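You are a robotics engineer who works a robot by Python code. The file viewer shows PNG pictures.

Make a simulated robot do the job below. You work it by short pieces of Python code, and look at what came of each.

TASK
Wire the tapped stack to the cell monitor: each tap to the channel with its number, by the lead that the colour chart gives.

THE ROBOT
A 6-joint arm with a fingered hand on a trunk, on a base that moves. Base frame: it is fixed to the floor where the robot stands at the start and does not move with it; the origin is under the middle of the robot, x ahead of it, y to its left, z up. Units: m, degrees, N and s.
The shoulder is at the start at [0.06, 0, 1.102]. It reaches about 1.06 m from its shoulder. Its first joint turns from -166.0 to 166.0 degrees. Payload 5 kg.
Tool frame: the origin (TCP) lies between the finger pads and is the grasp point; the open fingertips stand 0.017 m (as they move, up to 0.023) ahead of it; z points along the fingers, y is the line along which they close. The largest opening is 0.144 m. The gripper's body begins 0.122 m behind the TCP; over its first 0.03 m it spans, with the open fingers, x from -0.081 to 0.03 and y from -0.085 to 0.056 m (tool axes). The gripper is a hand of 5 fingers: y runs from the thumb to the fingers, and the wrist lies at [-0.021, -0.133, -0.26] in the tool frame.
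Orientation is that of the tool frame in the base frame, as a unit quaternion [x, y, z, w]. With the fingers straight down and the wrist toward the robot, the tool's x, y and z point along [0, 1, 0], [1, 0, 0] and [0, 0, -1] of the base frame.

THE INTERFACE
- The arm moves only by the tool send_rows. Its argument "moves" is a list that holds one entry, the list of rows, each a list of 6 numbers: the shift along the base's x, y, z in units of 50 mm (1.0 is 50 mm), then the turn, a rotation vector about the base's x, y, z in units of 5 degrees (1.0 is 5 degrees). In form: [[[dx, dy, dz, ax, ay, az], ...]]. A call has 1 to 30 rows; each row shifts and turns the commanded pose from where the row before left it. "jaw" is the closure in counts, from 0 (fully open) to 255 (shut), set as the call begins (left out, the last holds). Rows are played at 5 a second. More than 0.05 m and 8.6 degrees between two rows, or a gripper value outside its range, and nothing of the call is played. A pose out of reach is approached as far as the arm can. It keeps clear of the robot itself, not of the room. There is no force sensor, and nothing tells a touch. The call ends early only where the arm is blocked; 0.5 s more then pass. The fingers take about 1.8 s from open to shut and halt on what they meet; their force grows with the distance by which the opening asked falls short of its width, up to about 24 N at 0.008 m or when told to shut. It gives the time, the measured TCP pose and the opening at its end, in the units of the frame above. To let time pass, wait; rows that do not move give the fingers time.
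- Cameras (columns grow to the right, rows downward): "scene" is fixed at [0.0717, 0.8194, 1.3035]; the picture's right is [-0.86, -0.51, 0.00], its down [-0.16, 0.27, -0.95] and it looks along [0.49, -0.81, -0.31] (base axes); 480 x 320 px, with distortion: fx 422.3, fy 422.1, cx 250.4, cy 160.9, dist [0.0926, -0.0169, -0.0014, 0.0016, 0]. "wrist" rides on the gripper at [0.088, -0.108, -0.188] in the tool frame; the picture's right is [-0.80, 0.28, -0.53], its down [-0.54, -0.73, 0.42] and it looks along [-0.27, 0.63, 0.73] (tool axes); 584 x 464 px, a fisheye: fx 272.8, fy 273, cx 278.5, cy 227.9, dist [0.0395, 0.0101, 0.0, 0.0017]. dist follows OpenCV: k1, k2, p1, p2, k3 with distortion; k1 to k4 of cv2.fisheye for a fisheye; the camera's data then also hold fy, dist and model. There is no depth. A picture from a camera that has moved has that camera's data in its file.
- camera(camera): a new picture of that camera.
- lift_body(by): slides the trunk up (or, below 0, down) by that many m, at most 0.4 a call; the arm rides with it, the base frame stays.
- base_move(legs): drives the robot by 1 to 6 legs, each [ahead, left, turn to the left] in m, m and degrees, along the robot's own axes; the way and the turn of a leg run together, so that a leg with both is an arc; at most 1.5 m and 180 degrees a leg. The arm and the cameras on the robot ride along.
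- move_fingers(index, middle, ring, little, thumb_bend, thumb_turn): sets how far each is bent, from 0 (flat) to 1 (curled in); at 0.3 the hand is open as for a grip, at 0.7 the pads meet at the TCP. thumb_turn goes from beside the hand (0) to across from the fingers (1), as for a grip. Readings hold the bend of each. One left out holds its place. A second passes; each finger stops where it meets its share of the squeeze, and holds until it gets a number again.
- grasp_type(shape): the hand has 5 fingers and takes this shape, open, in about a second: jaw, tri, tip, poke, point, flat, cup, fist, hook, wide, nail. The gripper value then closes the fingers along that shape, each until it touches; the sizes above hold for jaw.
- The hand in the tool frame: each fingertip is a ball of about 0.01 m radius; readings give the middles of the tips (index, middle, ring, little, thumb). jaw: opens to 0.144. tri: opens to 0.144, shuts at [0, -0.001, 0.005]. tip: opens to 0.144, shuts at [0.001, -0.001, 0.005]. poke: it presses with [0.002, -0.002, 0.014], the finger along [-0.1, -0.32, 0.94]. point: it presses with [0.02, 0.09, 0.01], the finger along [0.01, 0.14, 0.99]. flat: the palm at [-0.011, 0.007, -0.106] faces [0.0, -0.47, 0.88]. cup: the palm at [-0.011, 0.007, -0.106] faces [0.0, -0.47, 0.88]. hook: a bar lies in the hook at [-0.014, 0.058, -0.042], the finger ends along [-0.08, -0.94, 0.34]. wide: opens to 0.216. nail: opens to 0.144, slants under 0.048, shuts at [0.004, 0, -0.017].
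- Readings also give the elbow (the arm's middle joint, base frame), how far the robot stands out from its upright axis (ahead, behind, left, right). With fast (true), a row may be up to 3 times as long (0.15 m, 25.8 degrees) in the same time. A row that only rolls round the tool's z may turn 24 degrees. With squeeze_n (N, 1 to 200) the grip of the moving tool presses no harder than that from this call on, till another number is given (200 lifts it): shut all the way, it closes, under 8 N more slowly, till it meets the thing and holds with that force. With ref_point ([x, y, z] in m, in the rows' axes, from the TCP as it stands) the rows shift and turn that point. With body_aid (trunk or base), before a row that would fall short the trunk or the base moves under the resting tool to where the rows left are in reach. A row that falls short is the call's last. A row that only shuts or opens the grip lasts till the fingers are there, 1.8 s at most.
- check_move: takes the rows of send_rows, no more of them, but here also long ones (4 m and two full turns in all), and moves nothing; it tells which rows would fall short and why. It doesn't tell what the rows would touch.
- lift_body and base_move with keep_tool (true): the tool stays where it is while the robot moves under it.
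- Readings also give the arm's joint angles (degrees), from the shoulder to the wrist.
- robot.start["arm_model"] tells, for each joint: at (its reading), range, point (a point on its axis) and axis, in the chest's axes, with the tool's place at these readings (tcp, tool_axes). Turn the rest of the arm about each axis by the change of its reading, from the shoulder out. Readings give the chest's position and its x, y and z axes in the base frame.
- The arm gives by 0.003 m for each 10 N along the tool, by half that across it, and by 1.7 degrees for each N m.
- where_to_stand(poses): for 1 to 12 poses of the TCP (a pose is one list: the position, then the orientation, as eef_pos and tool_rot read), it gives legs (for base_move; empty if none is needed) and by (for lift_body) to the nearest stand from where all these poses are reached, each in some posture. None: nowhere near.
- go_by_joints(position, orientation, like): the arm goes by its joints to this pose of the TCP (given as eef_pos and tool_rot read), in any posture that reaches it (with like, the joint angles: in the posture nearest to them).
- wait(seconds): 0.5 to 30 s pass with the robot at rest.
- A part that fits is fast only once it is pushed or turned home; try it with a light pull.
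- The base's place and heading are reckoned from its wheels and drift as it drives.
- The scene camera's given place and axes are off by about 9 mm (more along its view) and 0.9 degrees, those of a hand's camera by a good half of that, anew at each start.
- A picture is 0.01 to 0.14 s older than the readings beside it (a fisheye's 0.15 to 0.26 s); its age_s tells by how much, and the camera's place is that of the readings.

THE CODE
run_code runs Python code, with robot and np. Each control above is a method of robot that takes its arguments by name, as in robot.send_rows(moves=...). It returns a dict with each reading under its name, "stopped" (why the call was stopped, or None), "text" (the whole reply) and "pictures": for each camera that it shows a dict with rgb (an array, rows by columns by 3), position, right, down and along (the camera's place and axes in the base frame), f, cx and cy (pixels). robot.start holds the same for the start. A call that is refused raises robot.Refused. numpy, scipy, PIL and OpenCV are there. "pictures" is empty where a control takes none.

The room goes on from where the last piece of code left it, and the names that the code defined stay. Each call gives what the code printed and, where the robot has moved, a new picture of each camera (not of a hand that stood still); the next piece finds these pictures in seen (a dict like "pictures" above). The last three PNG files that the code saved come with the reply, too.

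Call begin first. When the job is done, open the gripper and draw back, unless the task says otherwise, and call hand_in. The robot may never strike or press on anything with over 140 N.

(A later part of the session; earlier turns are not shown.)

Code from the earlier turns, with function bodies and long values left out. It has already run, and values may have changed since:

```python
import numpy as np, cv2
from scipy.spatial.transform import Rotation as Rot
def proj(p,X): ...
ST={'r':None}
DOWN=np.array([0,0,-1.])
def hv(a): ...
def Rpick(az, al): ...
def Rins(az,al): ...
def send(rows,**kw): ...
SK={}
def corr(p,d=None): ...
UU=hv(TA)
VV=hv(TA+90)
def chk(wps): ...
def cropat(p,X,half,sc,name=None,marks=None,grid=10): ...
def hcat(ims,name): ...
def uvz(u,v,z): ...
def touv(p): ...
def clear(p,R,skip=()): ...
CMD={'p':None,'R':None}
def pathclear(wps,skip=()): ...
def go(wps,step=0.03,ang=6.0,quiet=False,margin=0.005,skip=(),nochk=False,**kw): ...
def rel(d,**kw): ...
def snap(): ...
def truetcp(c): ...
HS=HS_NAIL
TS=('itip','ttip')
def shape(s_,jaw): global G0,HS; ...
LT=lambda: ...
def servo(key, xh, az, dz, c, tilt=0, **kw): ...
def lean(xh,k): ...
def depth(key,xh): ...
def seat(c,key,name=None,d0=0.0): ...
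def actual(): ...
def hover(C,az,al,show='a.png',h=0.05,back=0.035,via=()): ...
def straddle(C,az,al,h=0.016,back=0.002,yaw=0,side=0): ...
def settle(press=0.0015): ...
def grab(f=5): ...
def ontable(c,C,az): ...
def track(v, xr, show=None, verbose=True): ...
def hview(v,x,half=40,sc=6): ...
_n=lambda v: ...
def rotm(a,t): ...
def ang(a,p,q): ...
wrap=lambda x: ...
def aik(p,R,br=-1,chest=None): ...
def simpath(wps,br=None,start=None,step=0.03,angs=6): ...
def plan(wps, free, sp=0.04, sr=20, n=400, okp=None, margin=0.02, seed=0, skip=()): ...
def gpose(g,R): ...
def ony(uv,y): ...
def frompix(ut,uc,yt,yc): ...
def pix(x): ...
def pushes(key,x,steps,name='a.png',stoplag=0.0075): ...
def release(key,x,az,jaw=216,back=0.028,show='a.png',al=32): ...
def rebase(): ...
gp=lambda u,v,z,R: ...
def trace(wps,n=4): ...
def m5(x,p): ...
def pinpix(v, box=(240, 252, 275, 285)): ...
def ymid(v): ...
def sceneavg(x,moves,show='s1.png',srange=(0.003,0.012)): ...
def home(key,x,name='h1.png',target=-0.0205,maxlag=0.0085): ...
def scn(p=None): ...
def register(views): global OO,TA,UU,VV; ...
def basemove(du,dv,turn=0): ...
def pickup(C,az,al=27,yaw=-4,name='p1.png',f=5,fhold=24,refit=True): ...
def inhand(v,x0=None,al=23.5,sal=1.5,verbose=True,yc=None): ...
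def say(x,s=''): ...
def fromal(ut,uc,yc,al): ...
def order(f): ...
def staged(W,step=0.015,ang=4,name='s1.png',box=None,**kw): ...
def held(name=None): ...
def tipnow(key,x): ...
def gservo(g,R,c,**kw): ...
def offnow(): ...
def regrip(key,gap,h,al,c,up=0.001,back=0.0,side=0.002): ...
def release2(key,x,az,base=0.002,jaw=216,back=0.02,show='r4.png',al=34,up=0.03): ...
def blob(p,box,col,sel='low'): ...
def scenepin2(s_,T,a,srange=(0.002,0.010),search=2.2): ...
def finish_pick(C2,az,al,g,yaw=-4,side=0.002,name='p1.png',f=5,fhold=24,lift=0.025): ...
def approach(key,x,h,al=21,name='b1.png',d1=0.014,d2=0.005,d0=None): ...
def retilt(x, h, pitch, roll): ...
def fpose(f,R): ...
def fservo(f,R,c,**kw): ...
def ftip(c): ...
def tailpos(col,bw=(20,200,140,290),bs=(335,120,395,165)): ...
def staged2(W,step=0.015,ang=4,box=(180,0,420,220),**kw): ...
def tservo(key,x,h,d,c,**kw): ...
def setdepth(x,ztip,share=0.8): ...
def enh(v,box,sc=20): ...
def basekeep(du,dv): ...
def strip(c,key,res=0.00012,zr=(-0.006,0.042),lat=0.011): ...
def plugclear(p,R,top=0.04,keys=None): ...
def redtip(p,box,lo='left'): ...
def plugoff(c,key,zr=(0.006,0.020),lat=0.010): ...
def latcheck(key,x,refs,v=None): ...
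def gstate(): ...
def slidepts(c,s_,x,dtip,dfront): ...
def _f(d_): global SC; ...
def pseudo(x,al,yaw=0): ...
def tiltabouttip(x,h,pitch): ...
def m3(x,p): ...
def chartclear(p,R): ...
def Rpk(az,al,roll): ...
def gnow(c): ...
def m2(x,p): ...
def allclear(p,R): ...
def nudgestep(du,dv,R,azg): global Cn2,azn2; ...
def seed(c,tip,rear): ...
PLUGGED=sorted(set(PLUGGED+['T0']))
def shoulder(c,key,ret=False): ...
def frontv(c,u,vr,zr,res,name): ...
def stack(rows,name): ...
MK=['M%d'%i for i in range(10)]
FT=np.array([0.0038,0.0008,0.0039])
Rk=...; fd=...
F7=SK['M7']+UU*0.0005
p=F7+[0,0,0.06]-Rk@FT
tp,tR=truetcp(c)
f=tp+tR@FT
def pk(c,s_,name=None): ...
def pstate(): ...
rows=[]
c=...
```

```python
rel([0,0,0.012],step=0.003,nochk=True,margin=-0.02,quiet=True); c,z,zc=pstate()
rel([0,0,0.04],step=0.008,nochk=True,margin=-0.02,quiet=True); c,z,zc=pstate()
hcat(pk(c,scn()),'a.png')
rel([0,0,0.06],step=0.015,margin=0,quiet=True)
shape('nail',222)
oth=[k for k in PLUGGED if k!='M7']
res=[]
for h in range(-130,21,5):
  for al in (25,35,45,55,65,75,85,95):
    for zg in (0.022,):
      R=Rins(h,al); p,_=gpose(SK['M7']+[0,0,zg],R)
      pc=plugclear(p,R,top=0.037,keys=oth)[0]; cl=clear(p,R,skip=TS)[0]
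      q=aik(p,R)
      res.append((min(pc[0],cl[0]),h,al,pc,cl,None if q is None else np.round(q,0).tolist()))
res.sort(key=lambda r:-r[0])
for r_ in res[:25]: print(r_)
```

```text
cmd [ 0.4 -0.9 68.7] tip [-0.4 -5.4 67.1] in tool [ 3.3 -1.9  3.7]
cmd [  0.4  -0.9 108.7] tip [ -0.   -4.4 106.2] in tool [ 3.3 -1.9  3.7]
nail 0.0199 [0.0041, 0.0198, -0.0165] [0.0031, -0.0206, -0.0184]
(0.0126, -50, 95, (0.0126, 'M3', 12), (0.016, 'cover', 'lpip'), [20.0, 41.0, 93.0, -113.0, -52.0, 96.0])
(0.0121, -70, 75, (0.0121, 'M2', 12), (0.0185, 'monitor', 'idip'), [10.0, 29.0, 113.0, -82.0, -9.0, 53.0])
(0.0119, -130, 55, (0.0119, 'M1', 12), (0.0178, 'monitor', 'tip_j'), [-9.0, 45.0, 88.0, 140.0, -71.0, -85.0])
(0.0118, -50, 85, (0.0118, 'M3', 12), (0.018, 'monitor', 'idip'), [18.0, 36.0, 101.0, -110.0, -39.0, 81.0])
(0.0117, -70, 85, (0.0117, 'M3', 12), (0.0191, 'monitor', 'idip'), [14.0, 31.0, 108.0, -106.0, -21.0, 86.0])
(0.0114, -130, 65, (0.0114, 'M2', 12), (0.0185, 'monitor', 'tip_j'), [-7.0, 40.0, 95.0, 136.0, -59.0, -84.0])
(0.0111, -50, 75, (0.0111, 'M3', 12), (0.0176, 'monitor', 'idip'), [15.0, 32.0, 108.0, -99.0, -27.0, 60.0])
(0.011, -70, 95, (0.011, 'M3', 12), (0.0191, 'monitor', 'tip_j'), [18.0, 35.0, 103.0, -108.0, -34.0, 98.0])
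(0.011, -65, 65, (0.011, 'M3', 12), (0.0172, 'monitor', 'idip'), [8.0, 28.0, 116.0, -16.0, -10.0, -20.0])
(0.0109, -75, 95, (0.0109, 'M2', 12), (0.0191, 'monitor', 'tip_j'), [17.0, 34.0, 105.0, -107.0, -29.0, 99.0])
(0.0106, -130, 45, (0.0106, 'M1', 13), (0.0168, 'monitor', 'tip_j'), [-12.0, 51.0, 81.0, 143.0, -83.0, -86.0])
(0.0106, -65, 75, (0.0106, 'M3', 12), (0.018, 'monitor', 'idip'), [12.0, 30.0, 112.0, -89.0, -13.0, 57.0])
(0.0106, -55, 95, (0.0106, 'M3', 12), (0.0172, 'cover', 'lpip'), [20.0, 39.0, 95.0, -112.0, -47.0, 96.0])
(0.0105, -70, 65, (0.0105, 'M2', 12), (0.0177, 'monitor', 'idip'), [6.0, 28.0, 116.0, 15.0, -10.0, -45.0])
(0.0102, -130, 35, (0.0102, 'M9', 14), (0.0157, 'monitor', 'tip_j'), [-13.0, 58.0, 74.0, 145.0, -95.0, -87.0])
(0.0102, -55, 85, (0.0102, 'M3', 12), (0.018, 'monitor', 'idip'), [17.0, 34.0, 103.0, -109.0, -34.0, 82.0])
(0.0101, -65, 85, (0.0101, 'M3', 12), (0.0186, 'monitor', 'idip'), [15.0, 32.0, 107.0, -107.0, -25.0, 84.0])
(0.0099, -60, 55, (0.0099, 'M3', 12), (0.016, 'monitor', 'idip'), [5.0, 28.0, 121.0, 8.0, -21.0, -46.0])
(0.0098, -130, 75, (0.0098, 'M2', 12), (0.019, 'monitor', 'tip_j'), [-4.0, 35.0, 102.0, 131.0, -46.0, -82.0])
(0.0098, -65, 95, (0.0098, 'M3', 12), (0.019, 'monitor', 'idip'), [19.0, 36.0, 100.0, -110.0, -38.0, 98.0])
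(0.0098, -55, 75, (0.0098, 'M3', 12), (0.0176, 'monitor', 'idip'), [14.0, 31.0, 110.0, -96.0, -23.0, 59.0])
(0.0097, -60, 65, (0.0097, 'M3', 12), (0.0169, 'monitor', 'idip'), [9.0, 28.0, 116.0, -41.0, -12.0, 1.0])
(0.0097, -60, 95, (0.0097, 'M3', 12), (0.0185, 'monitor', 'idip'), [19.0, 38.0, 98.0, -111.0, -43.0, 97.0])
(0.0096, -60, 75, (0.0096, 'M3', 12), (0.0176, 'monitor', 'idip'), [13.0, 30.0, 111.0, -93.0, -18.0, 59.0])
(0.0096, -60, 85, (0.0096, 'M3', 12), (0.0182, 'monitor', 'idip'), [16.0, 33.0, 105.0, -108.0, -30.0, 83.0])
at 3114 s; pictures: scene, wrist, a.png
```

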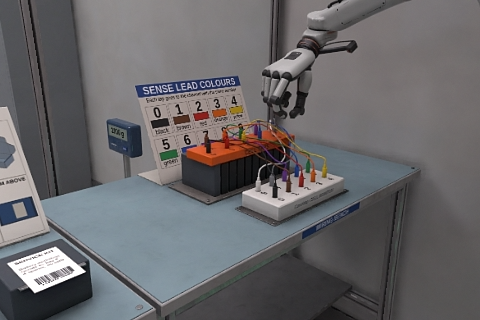

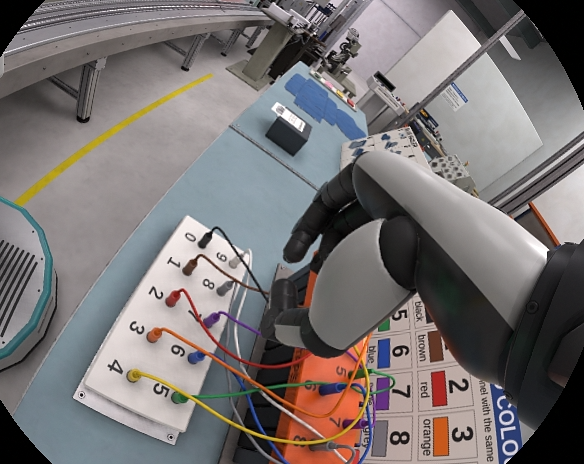

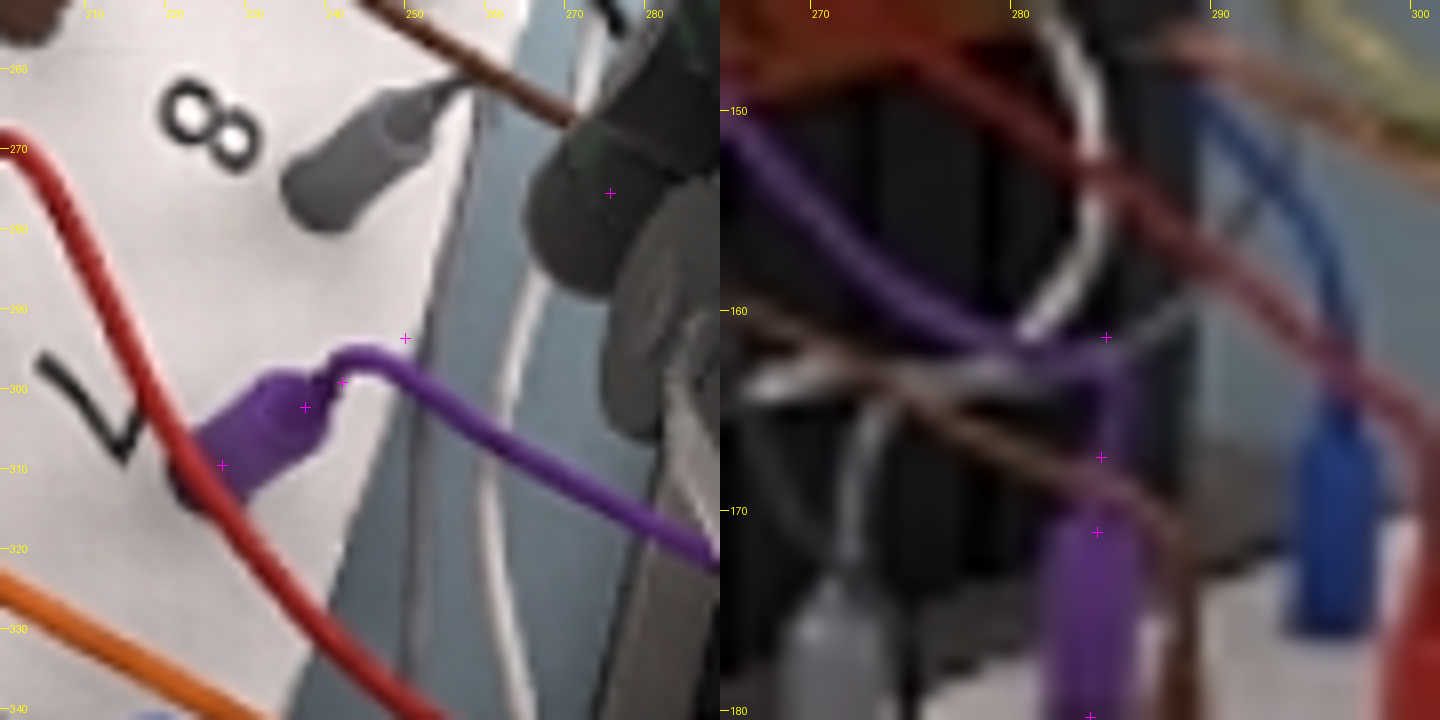

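```python
CB={'red':[(0.527,-0.068,0.934),(0.53,-0.068,0.95),(0.545,-0.075,0.951),(0.565,-0.09,0.947),(0.59,-0.105,0.945),(0.62,-0.117,0.947),(0.65,-0.117,0.955),(0.69,-0.10,0.975)],
'brown':[(0.527,-0.014,0.934),(0.533,-0.014,0.952),(0.56,-0.02,0.952),(0.60,-0.023,0.952),(0.64,-0.02,0.96),(0.69,-0.02,0.978)],
'black':[(0.527,0.04,0.934),(0.533,0.04,0.952),(0.57,0.02,0.953),(0.61,-0.003,0.957),(0.65,-0.035,0.963),(0.69,-0.05,0.975)],
'grey':[(0.585,-0.014,0.934),(0.588,-0.018,0.951),(0.592,-0.04,0.952),(0.595,-0.07,0.95),(0.603,-0.11,0.947),(0.62,-0.15,0.947)],
'white':[(0.585,0.04,0.934),(0.588,0.037,0.953),(0.598,0.01,0.955),(0.603,-0.02,0.95),(0.606,-0.065,0.941),(0.618,-0.11,0.945)],
'orange':[(0.527,-0.122,0.934),(0.532,-0.122,0.955),(0.58,-0.13,0.96),(0.63,-0.142,0.965)],
'purple':[(0.585,-0.068,0.95),(0.61,-0.069,0.952),(0.65,-0.073,0.962),(0.69,-0.082,0.978)]}
CP={}
for k,pts in CB.items():
    P=np.array([uvz(*q) for q in pts]); CP[k]=np.vstack([np.linspace(P[i],P[i+1],8) for i in range(len(P)-1)])
links=[(0,2),(2,3),(3,4),(1,12),(12,13),(13,14),(5,6),(7,8)]
HSd=np.vstack([HS]+[np.linspace(HS[a],HS[b],5)[1:-1] for a,b in links])
def cabledep(p,R):
    Pw=p+HSd[:,:3]@R.T; out={}
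    for k,P in CP.items():
        dh=np.linalg.norm(Pw[:,None,:2]-P[None,:,:2],axis=2); r=HSd[:,3:4]+0.0015
        dep=np.where(dh<r,P[None,:,2]-(Pw[:,2:3]-np.sqrt(np.maximum(r**2-dh**2,0))),0)
        out[k]=int(max(0,dep.max())*1000)
    return out
for h,al in [(-50,75),(-50,85),(-65,65),(-70,75),(-60,55),(-126,50),(-130,45),(-130,55),(-130,65),(-126,65),(-134,55)]:
    R=Rins(h,al); p,_=gpose(SK['M7']+[0,0,0.022],R); q=aik(p,R)
    print(h,al,plugclear(p,R,top=0.037,keys=oth)[0],clear(p,R,skip=TS+('tip_j','idip'))[0],cabledep(p,R),None if q is None else np.round(q,0))
```

```text
-50 75 (0.0111, 'M3', 12) (0.03, 'cover', 'lpip') {'red': 37, 'brown': 37, 'black': 24, 'grey': 44, 'white': 37, 'orange': 0, 'purple': 16} [ 15.  32. 108. -99. -27.  60.]
-50 85 (0.0118, 'M3', 12) (0.0222, 'cover', 'lpip') {'red': 37, 'brown': 36, 'black': 23, 'grey': 44, 'white': 37, 'orange': 9, 'purple': 20} [  18.   36.  101. -110.  -39.   81.]
-65 65 (0.011, 'M3', 12) (0.0388, 'monitor', 'ipip') {'red': 38, 'brown': 34, 'black': 30, 'grey': 40, 'white': 37, 'orange': 0, 'purple': 14} [  8.  28. 116. -16. -10. -20.]
-70 75 (0.0121, 'M2', 12) (0.034, 'cover', 'lpip') {'red': 38, 'brown': 27, 'black': 28, 'grey': 39, 'white': 37, 'orange': 0, 'purple': 19} [ 10.  29. 113. -82.  -9.  53.]
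-60 55 (0.0099, 'M3', 12) (0.0341, 'monitor', 'ipip') {'red': 38, 'brown': 38, 'black': 31, 'grey': 42, 'white': 38, 'orange': 0, 'purple': 13} [  5.  28. 121.   8. -21. -46.]
-126 50 (0.0082, 'M1', 13) (0.0296, 'cover', 'imcp') {'red': 0, 'brown': 22, 'black': 18, 'grey': 39, 'white': 35, 'orange': 0, 'purple': 42} [-11.  47.  88. 137. -73. -87.]
-130 45 (0.0106, 'M1', 13) (0.0251, 'cover', 'imcp') {'red': 0, 'brown': 27, 'black': 22, 'grey': 40, 'white': 35, 'orange': 0, 'purple': 42} [-12.  51.  81. 143. -83. -86.]
-130 55 (0.0119, 'M1', 12) (0.0291, 'cover', 'imcp') {'red': 0, 'brown': 21, 'black': 9, 'grey': 40, 'white': 35, 'orange': 0, 'purple': 40} [ -9.  45.  88. 140. -71. -85.]
-130 65 (0.0114, 'M2', 12) (0.0341, 'cover', 'ipip') {'red': 0, 'brown': 13, 'black': 0, 'grey': 40, 'white': 35, 'orange': 0, 'purple': 41} [ -7.  40.  95. 136. -59. -84.]
-126 65 (0.0078, 'M2', 12) (0.0335, 'cover', 'ipip') {'red': 0, 'brown': 8, 'black': 0, 'grey': 39, 'white': 36, 'orange': 0, 'purple': 43} [ -7.  39.  98. 132. -55. -86.]
-134 55 (0.0103, 'M1', 12) (0.0272, 'cover', 'imcp') {'red': 0, 'brown': 23, 'black': 5, 'grey': 41, 'white': 35, 'orange': 0, 'purple': 34} [ -9.  47.  85. 144. -75. -84.]
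at 3114 s; pictures: none, as the robot has not moved
```

```python
h7=-131; R7=Rins(h7,63); g7=SK['M7']+[0,0,0.033]
p,_=gpose(g7,R7); print(plugclear(p,R7,top=0.037,keys=oth),clear(p,R7,skip=TS)[:2],cabledep(p,R7),np.round(aik(p,R7),0),np.round(touv(p+R7@HS[19,:3]),3))
gU=uvz(0.61,-0.03,1.13)
W=[gpose(gU,Rins(-13,55)),gpose(gU,Rins(-13,28)),gpose(gU,Rins(-46,26)),gpose(gU,Rins(-90,30)),gpose(uvz(0.59,-0.06,1.10),Rins(-120,48)),gpose(g7+[0,0,0.075],R7)]
for p,R in W: print(np.round(aik(p,R),0),clear(p,R)[:1],plugclear(p,R,top=0.08)[:1])
print(chk(W),pathclear(W))
```

```text
[(0.0124, 'M1', 12), (0.0129, 'M2', 12)] [(0.0294, 'monitor', 'tip_j'), (0.0327, 'cover', 'ipip')] {'red': 0, 'brown': 5, 'black': 0, 'grey': 29, 'white': 24, 'orange': 0, 'purple': 29} [ -7.  40.  93. 138. -63. -85.] [0.556 0.131 1.057]
[  17.   18.   99. -107.  -57.   54.] [(0.1626, 'cover', 'itip')] [(0.1248, 'T4', 1)]
[ 17.  12. 119. -65. -50.  -7.] [(0.1627, 'cover', 'itip')] [(0.1245, 'T2', 0)]
[ -1.   8. 125.  22. -27. -79.] [(0.1568, 'cover', 'idip')] [(0.1092, 'T2', 2)]
[ -16.   24.  100.  115.  -66. -116.] [(0.1494, 'cover', 'idip')] [(0.0889, 'T2', 3)]
[ -12.   30.   87.  144.  -81. -104.] [(0.1293, 'cover', 'idip')] [(0.0778, 'T4', 3)]
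[ -7.  33.  93. 144. -68. -91.] [(0.0574, 'cover', 'ipip')] [(0.0192, 'M7', 0)]
every row is in reach (0.0574, 'cover', 'ipip')
at 3114 s; pictures: scene, wrist
```

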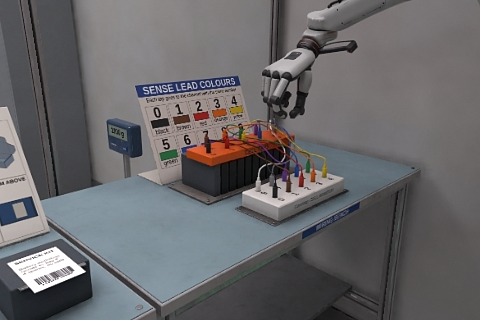

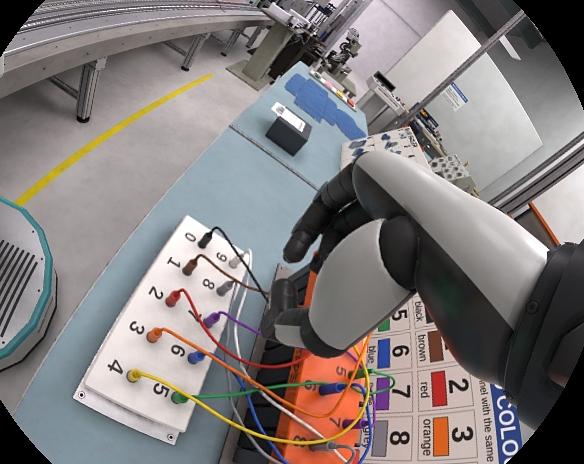

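```python
go(W,step=0.025,ang=5)
c=corr(snap()); gservo(g7+hv(h7)*0.003+[0,0,0.042],R7,c,step=0.008,skip=TS,margin=0)
def pk7(c,s_):
    g,tR=gnow(c); print('G-target uvz',np.round((touv(g)-touv(g7))*1000,1),'w',ST['r']['gripper_width'])
    marks=np.array([SK['M7']+[0,0,z] for z in (0,0.0275,0.0385)])
    return [cropat(c,SK['M7']+[0,0,0.04],75,5,marks=proj(c,marks)),cropat(s_,SK['M7']+[0,0,0.04],37,10,marks=proj(s_,marks))]
c=corr(snap()); hcat(pk7(c,scn()),'a.png')
```

```text
t 3124.2 uvz [ 0.5797 -0.0793  0.991 ] err [-0.8 -1.6  0.4] deg 0.3 q [ -7.4  33.3  92.7 144.4 -68.4 -90.9] w 0.0199 clr (0.0574, 'cover', 'ipip')
t 3126.0 uvz [ 0.5773 -0.0772  0.9566] err [-2.7  1.   0.3] deg 0.5 q [ -7.6  36.3  93.3 141.8 -65.9 -87.5] w 0.0199 clr (0.0367, 'cover', 'ipip')
G-target uvz [-2.  -1.8 40.6] w 0.0199
at 3126 s; pictures: scene, wrist, a.png
```

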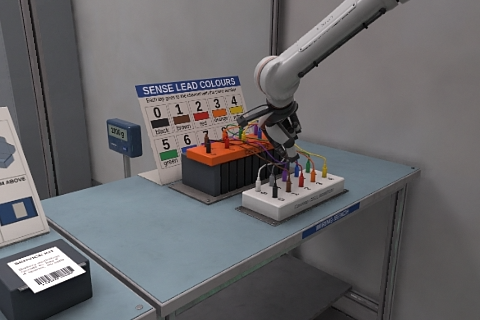

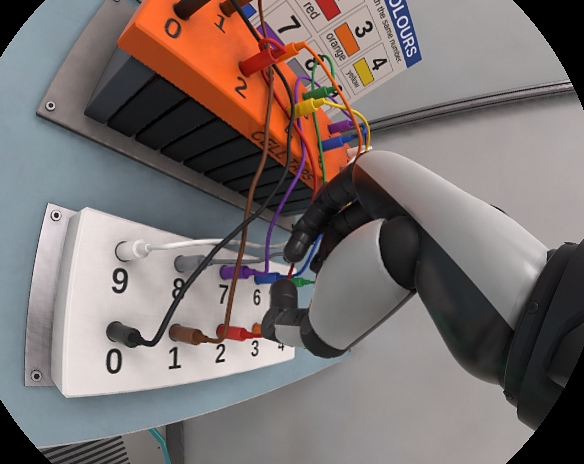

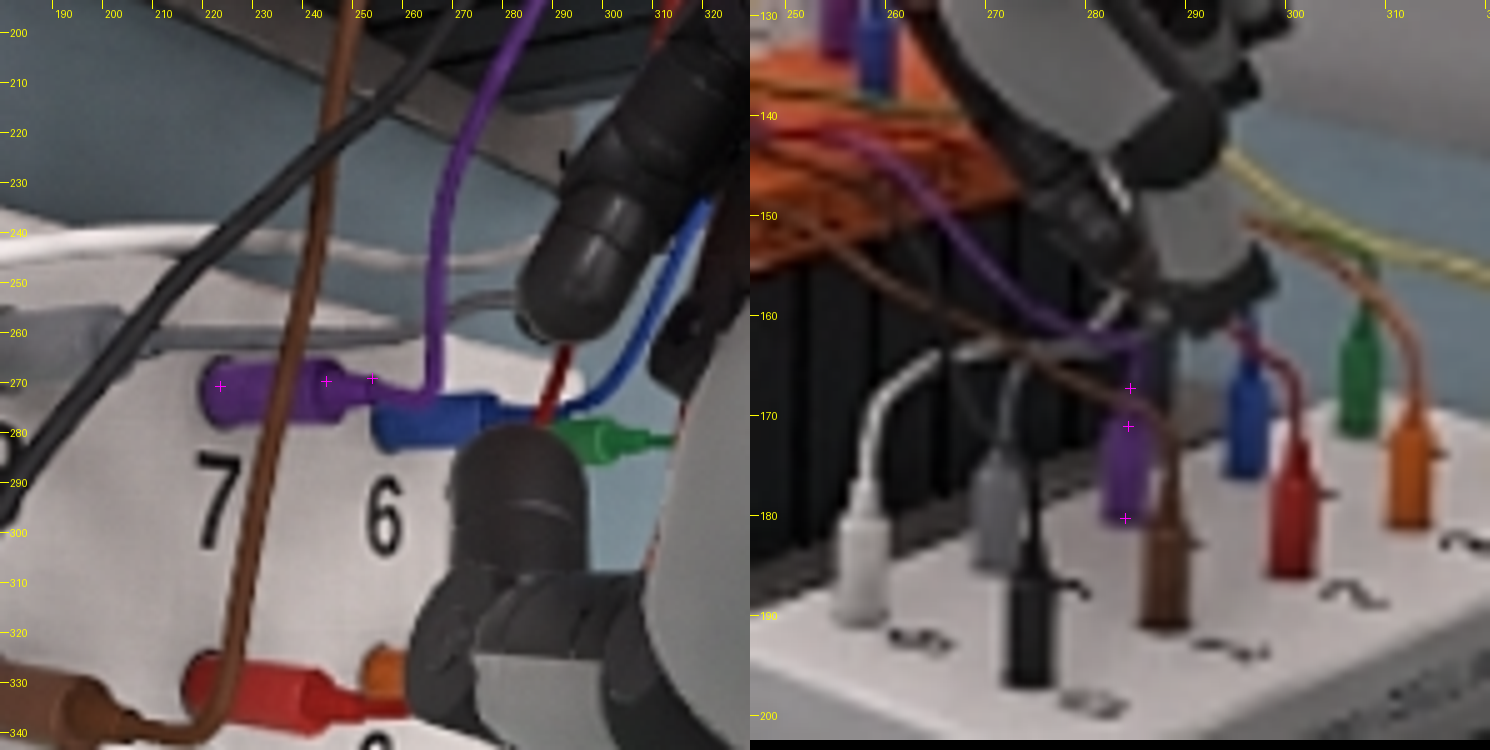

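```python
g7=SK['M7']+[0,0,0.033]-UU*0.0008
rows=[]
for dz in (0.026,0.013,0.001):
    gservo(g7+hv(h7)*0.0035+[0,0,dz],R7,c,step=0.003,skip=TS,margin=-0.002,quiet=True)
    c=corr(snap()); rows.append([i.resize((600,600)) for i in pk7(c,scn())])
stack([[r[0] for r in rows],[r[1] for r in rows]],'a.png')
```

```text
G-target uvz [-0.7 -2.8 26.5] w 0.0199
G-target uvz [-2.4 -3.2 13.1] w 0.0199
G-target uvz [ 0.4 -3.1  1.6] w 0.0194
at 3132 s; pictures: scene, wrist, a.png
```

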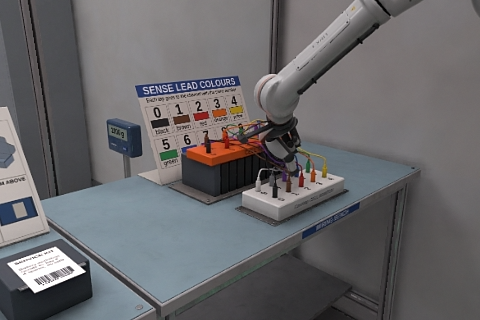

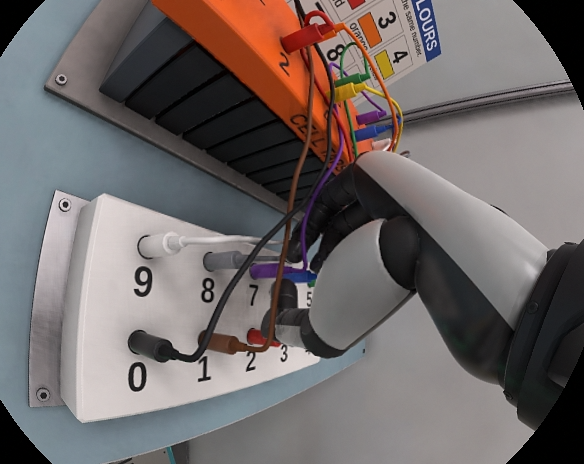

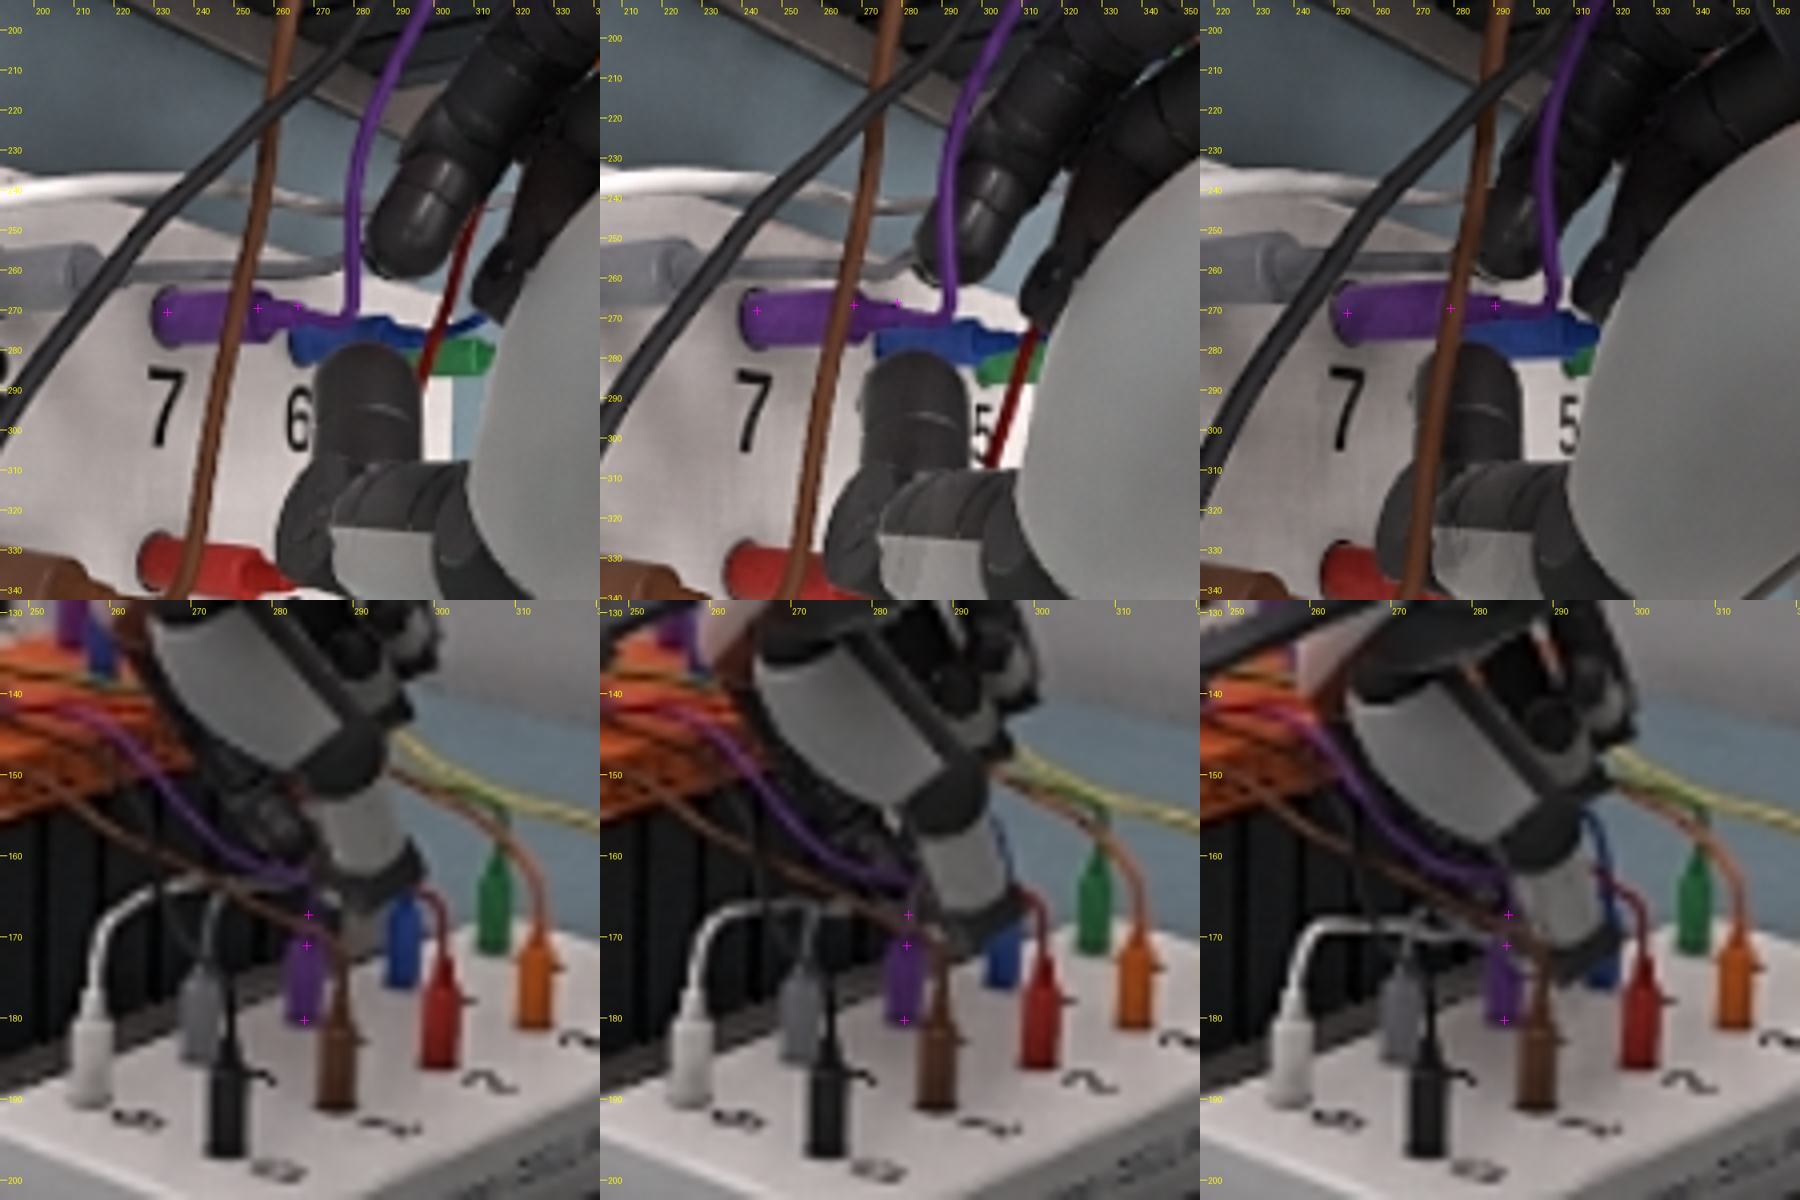

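```python
gservo(g7-[0,0,0.0005],R7,c,step=0.002,skip=TS,margin=-0.002,quiet=True)
c=corr(snap()); ims=pk7(c,scn())[:1]
tp,tR=truetcp(c); Cx=tR.T@(SK['M7']-UU*0.0008+[0,0,0.0143]-tp); at=tR.T@DOWN
x7=np.r_[Cx,np.arctan2(at[2],at[0]),np.arcsin(at[1])]; say(x7)
c=grab(5); ims+=pk7(c,scn())
hcat([i.resize((660,660)) for i in ims],'a.png')
```

```text
G-target uvz [-2.7  0.3 -1.4] w 0.0193
plug C [12.3  2.1 -1.6] alpha 63.1 yaw 0.4 tip [26.3  2.3 26. ] r 14.0 px [[244.7, 269.1], [271.7, 267.8]] 
closed 0.0081 [0.0038, 0.0153, -0.0159] [0.004, -0.0121, -0.0188]
G-target uvz [-2.1  1.4 -2.2] w 0.0081
at 3136 s; pictures: scene, wrist, a.png
```

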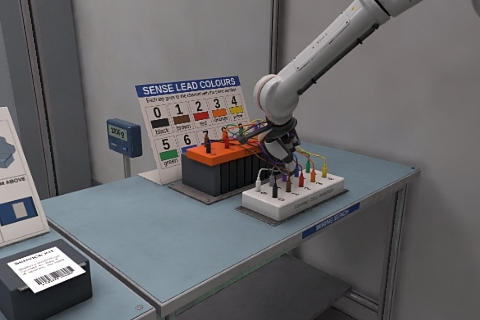

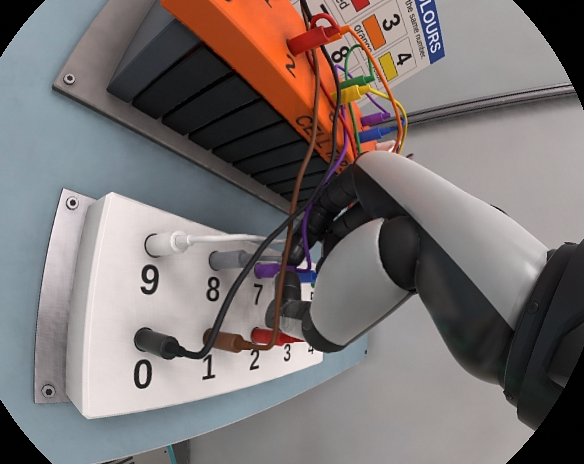

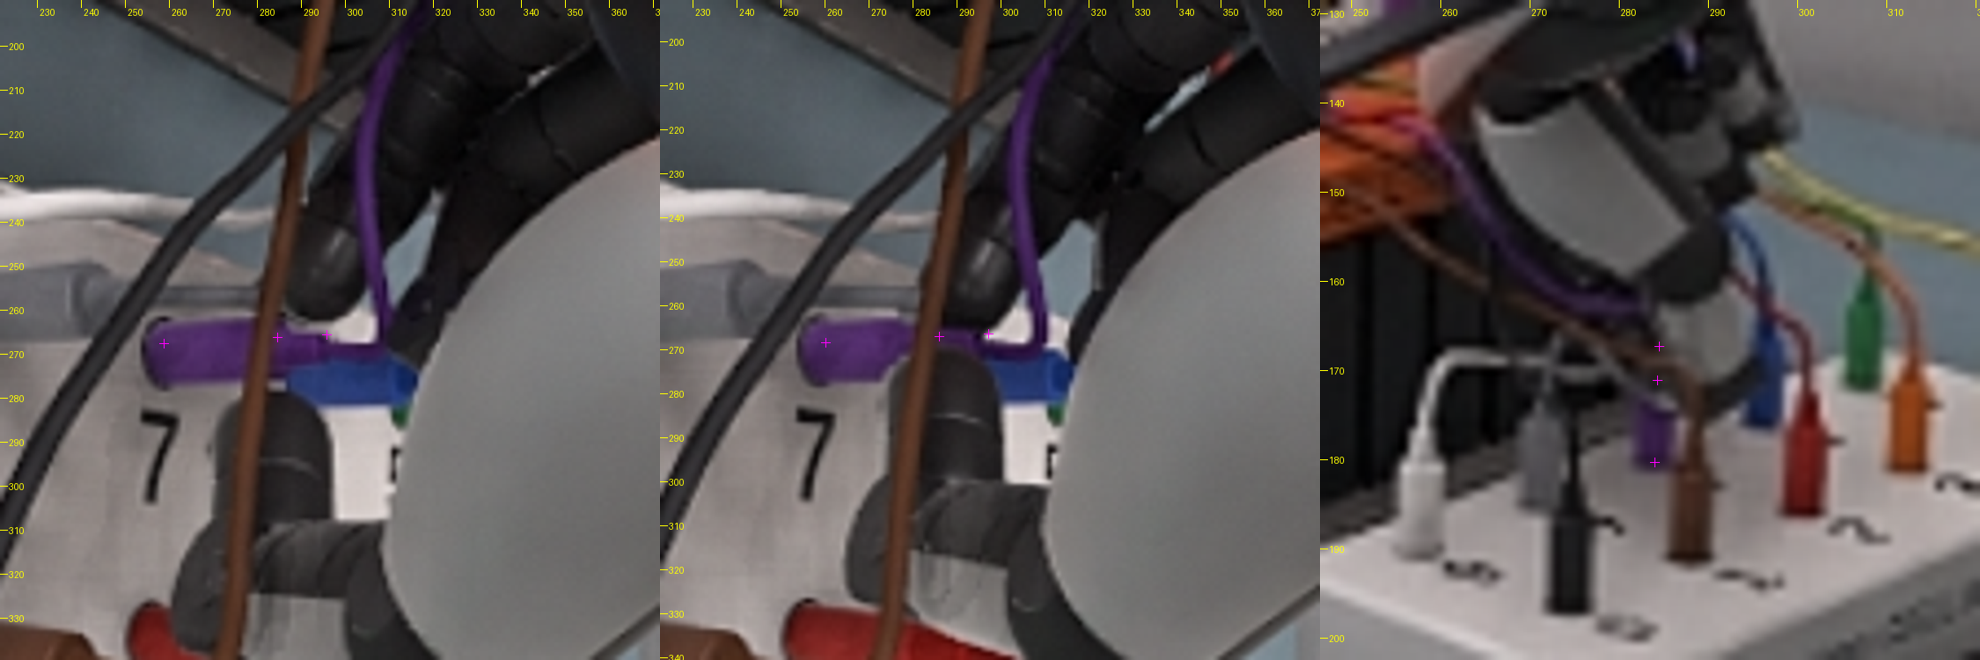

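```python
rel(R7[:,1]*0.0025,step=0.0015,skip=TS,nochk=True,margin=-0.015,quiet=True); x7[1]-=0.0025
send([[0]*6]*2,jaw=255,squeeze_n=24); v=snap(); print(ST['r']['gripper_width'],np.round(np.array(v['tips'])[[0,4]]*1000,1).tolist())
ims=[]
for dd in (0.002,0.002,0.002,0.0015):
    rel([0,0,-dd],step=0.0015,skip=TS,nochk=True,margin=-0.015,quiet=True)
    c,z,zc=depth('M7',x7); print(np.round(np.array(c['tips'])[[0,4]]*1000,1).tolist()); ims+=[cropat(c,SK['M7']+[0,0,0.025],30,5),strip(c,'M7')]
    if z-zc>0.006: break
hcat(ims,'a.png')
```

```text
0.0081 [[3.8, 15.3, -15.9], [2.6, -13.2, -19.0]]
cmd [  1.9   1.3 -18.9] read [  0.2   1.9 -16.7] cam [  0.2   2.  -17.4] 0.0084
[[3.8, 15.3, -15.9], [2.6, -13.2, -19.0]]
cmd [  1.9   1.3 -20.9] read [  0.3   3.  -17.9] cam [  0.    1.1 -17.2] 0.0086
[[3.8, 15.3, -15.9], [1.7, -13.0, -18.3]]
cmd [  1.9   1.3 -22.9] read [  0.5   3.  -18.3] cam [  0.3   1.  -17.5] 0.0094
[[3.8, 15.3, -15.9], [1.7, -13.0, -18.3]]
cmd [  1.9   1.3 -24.4] read [  0.6   3.1 -17.3] cam [  1.5   1.5 -17.8] 0.0096
[[3.8, 15.3, -15.9], [2.1, -13.9, -19.9]]
at 3143 s; pictures: scene, wrist, a.png
```

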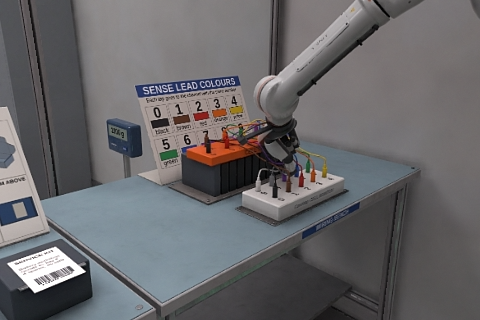

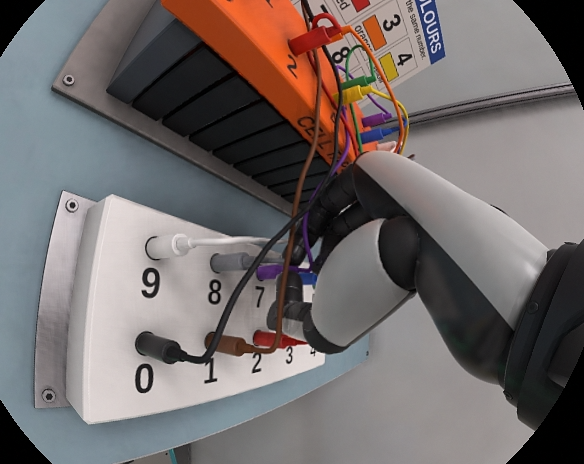

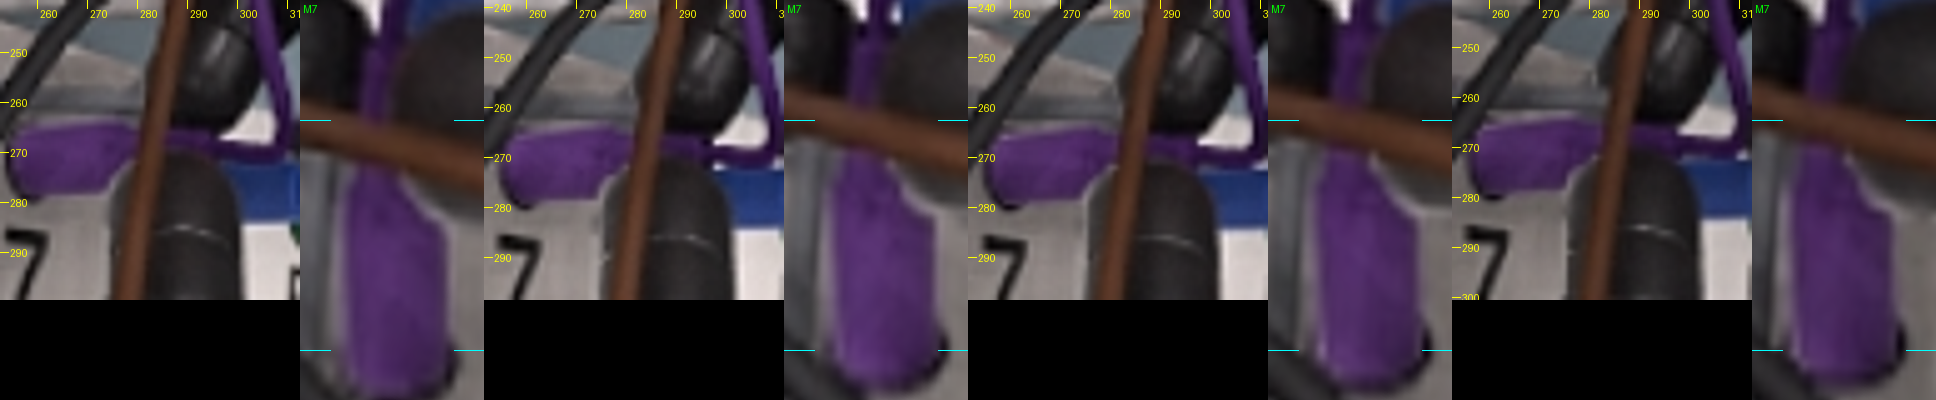

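```python
for dv in (-R7[:,1]*0.0015,hv(h7)*0.001,-hv(h7)*0.002,hv(h7)*0.001):
    rel(dv,step=0.0015,skip=TS,nochk=True,margin=-0.015,quiet=True); c,z,zc=depth('M7',x7)
rel([0,0,z-zc-0.0025],step=0.003,skip=TS,nochk=True,margin=-0.025,quiet=True)
send([[0]*6]*2,jaw=222,squeeze_n=5)
rows=[]
for dv in (hv(h7)*0.0035+[0,0,0.005],[0,0,0.014],[0,0,0.016]):
    rel(dv,step=0.003,skip=TS,nochk=True,margin=-0.02,quiet=True)
    c=corr(snap()); rows.append([i.resize((600,600)) for i in pk7(c,scn())])
stack([[r[0] for r in rows],[r[1] for r in rows]],'a.png')
```

```text
cmd [  0.6   2.  -24.4] read [  0.1   3.  -17.3] cam [  1.2   1.3 -17.8] 0.0097
cmd [  0.1   1.2 -24.4] read [ -0.1   2.9 -17.4] cam [  1.    1.4 -17.9] 0.0097
cmd [  1.1   2.9 -24.4] read [ -0.7   3.5 -19.8] cam [  0.9   1.5 -18.7] 0.0097
cmd [  0.6   2.  -24.4] read [ -0.9   3.4 -19.8] cam [  0.7   1.3 -18.7] 0.0097
G-target uvz [-1.9 -2.6 -1.4] w 0.0181
G-target uvz [-1.7 -4.7 12. ] w 0.0181
G-target uvz [-2.5 -3.2 28.6] w 0.0181
at 3154 s; pictures: scene, wrist, a.png
```

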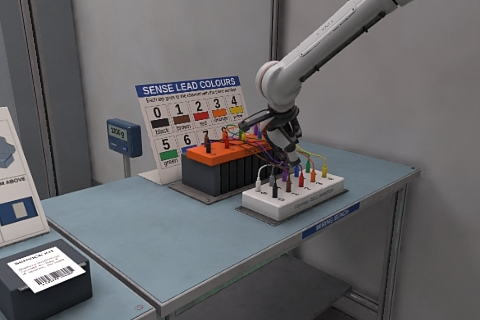

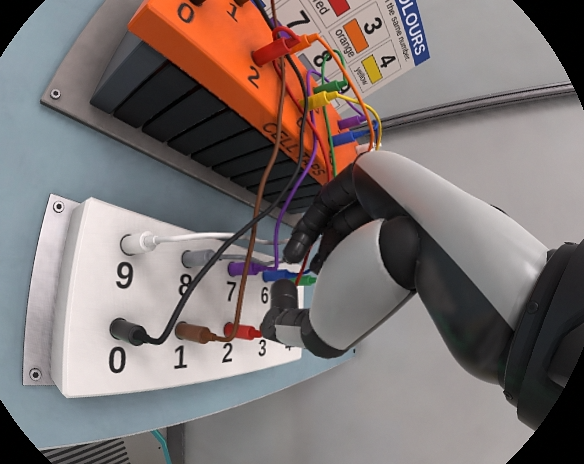

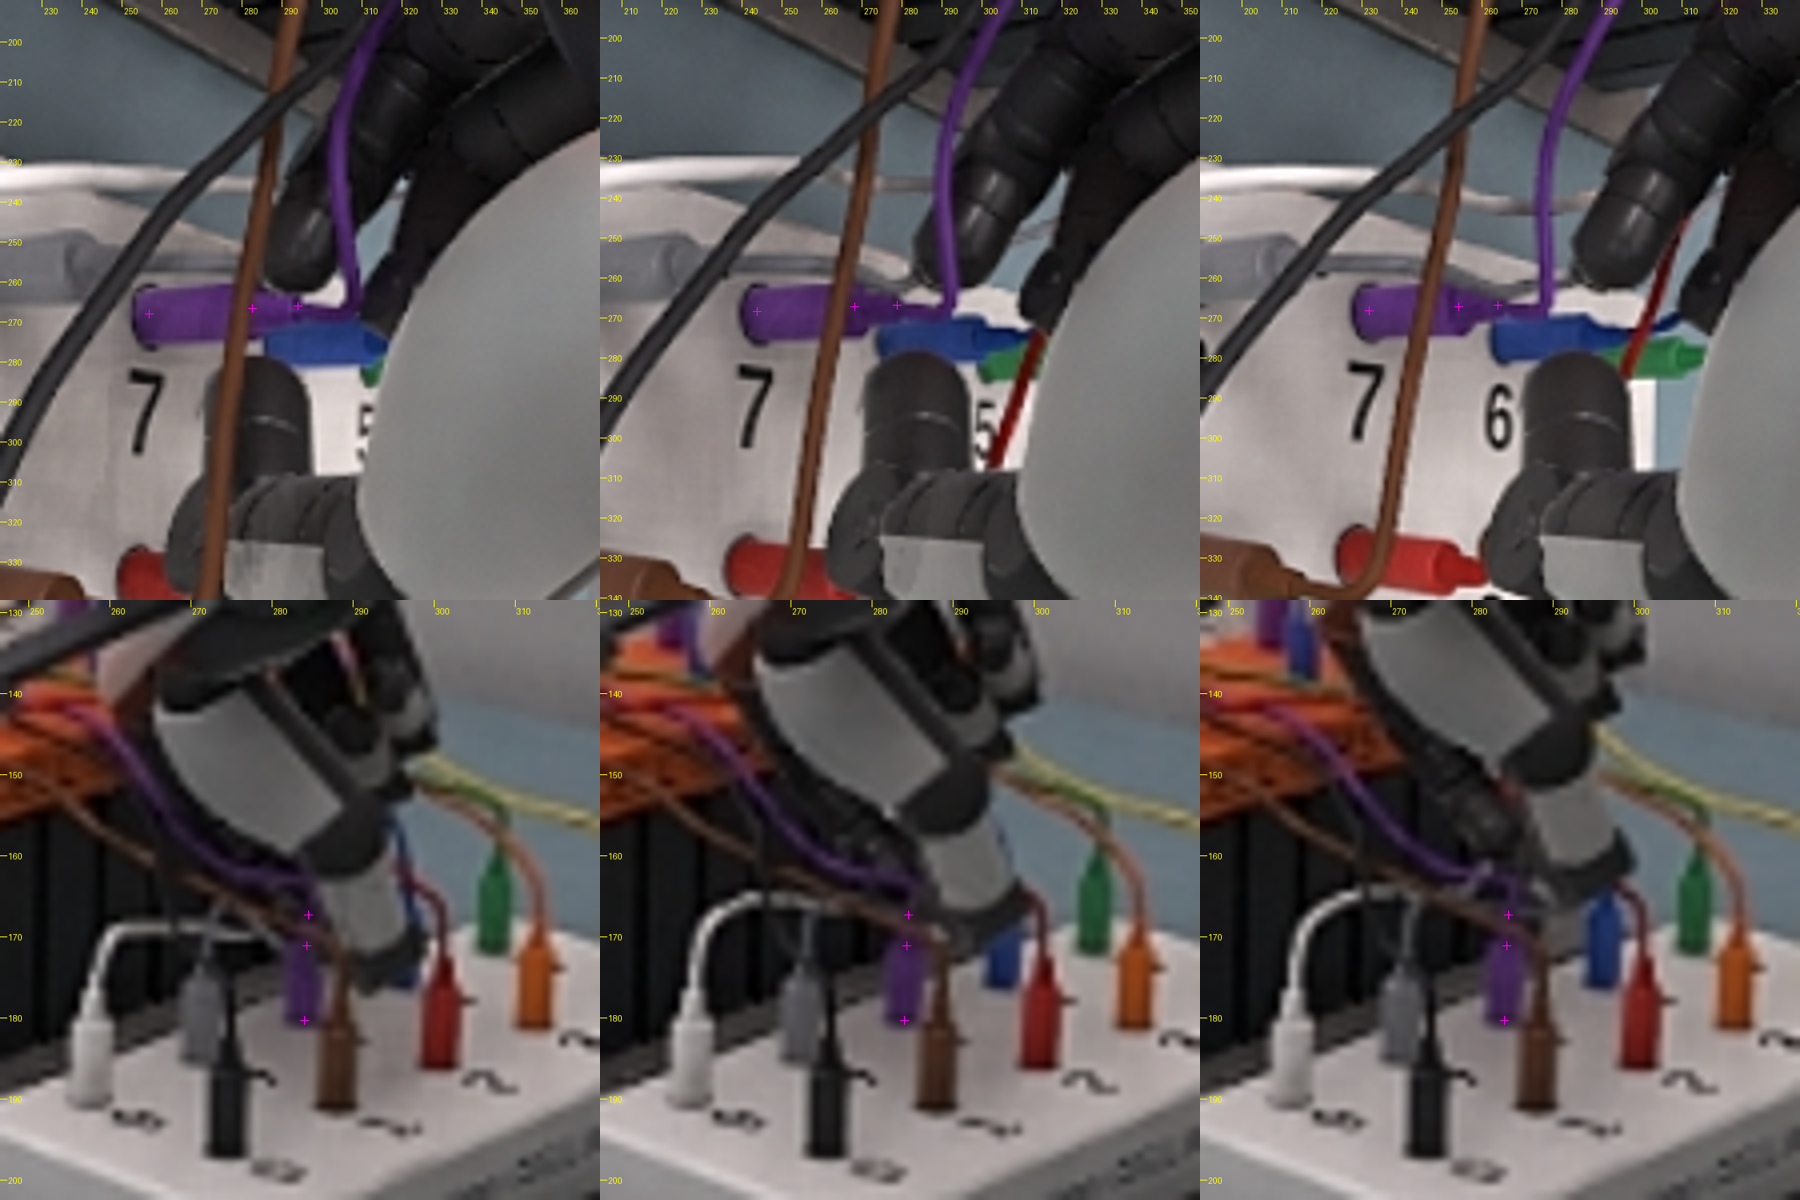

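```python
rel([0,0,0.05],step=0.008,skip=TS,margin=0,quiet=True)
cL=corr(snap())
gU=uvz(0.59,0.0,1.12)
W=[gpose(uvz(0.59,-0.05,1.10),Rins(-120,48)),gpose(gU,Rins(-90,28)),gpose(gU,Rins(-50,12)),gpose(uvz(0.545,0.085,1.10),Rins(-18,2)),gpose(uvz(0.535,0.085,1.03),Rins(-18,2))]
for p,R in W: print(np.round(aik(p,R),0),clear(p,R)[:1],plugclear(p,R,top=0.07)[:1])
print(chk(W),pathclear(W))
go(W,step=0.025,ang=5)
viewsM2=[corr(snap())]
for vv in (0.04,-0.025,-0.06):
    go([gpose(uvz(0.535,vv,1.03),Rins(-18,2))],step=0.015,ang=3,quiet=True); viewsM2.append(corr(snap()))
stack([[strip(cc,k) for k in MK] for cc in viewsM2[:2]],'t0.png'); stack([[strip(cc,k) for k in MK] for cc in viewsM2[2:]],'t1.png')
```

```text
[ -12.   31.   86.  145.  -82. -103.] [(0.1293, 'cover', 'idip')] [(0.085, 'T4', 3)]
[ -20.   25.  101.  117.  -72. -111.] [(0.1465, 'cover', 'idip')] [(0.105, 'T2', 3)]
[-11.  14. 130.  46. -56. -86.] [(0.1541, 'cover', 'idip')] [(0.1244, 'T2', 2)]
[ -4.  18. 139.   5. -78. -60.] [(0.1609, 'table', 'cam')] [(0.1172, 'M0', 13)]
[ -5.  30. 138.  12. -92. -58.] [(0.1074, 'table', 'cam')] [(0.0477, 'M0', 12)]
every row is in reach (0.0743, 'cover', 'ipip')
t 3163.8 uvz [0.5507 0.084  1.0321] err [-1.   0.1 -0.9] deg 0.3 q [ -4.8  30.1 137.6  11.9 -91.6 -58.5] w 0.018 clr (0.0743, 'cover', 'ipip')
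at 3170 s; pictures: scene, wrist, t0.png, t1.png
```

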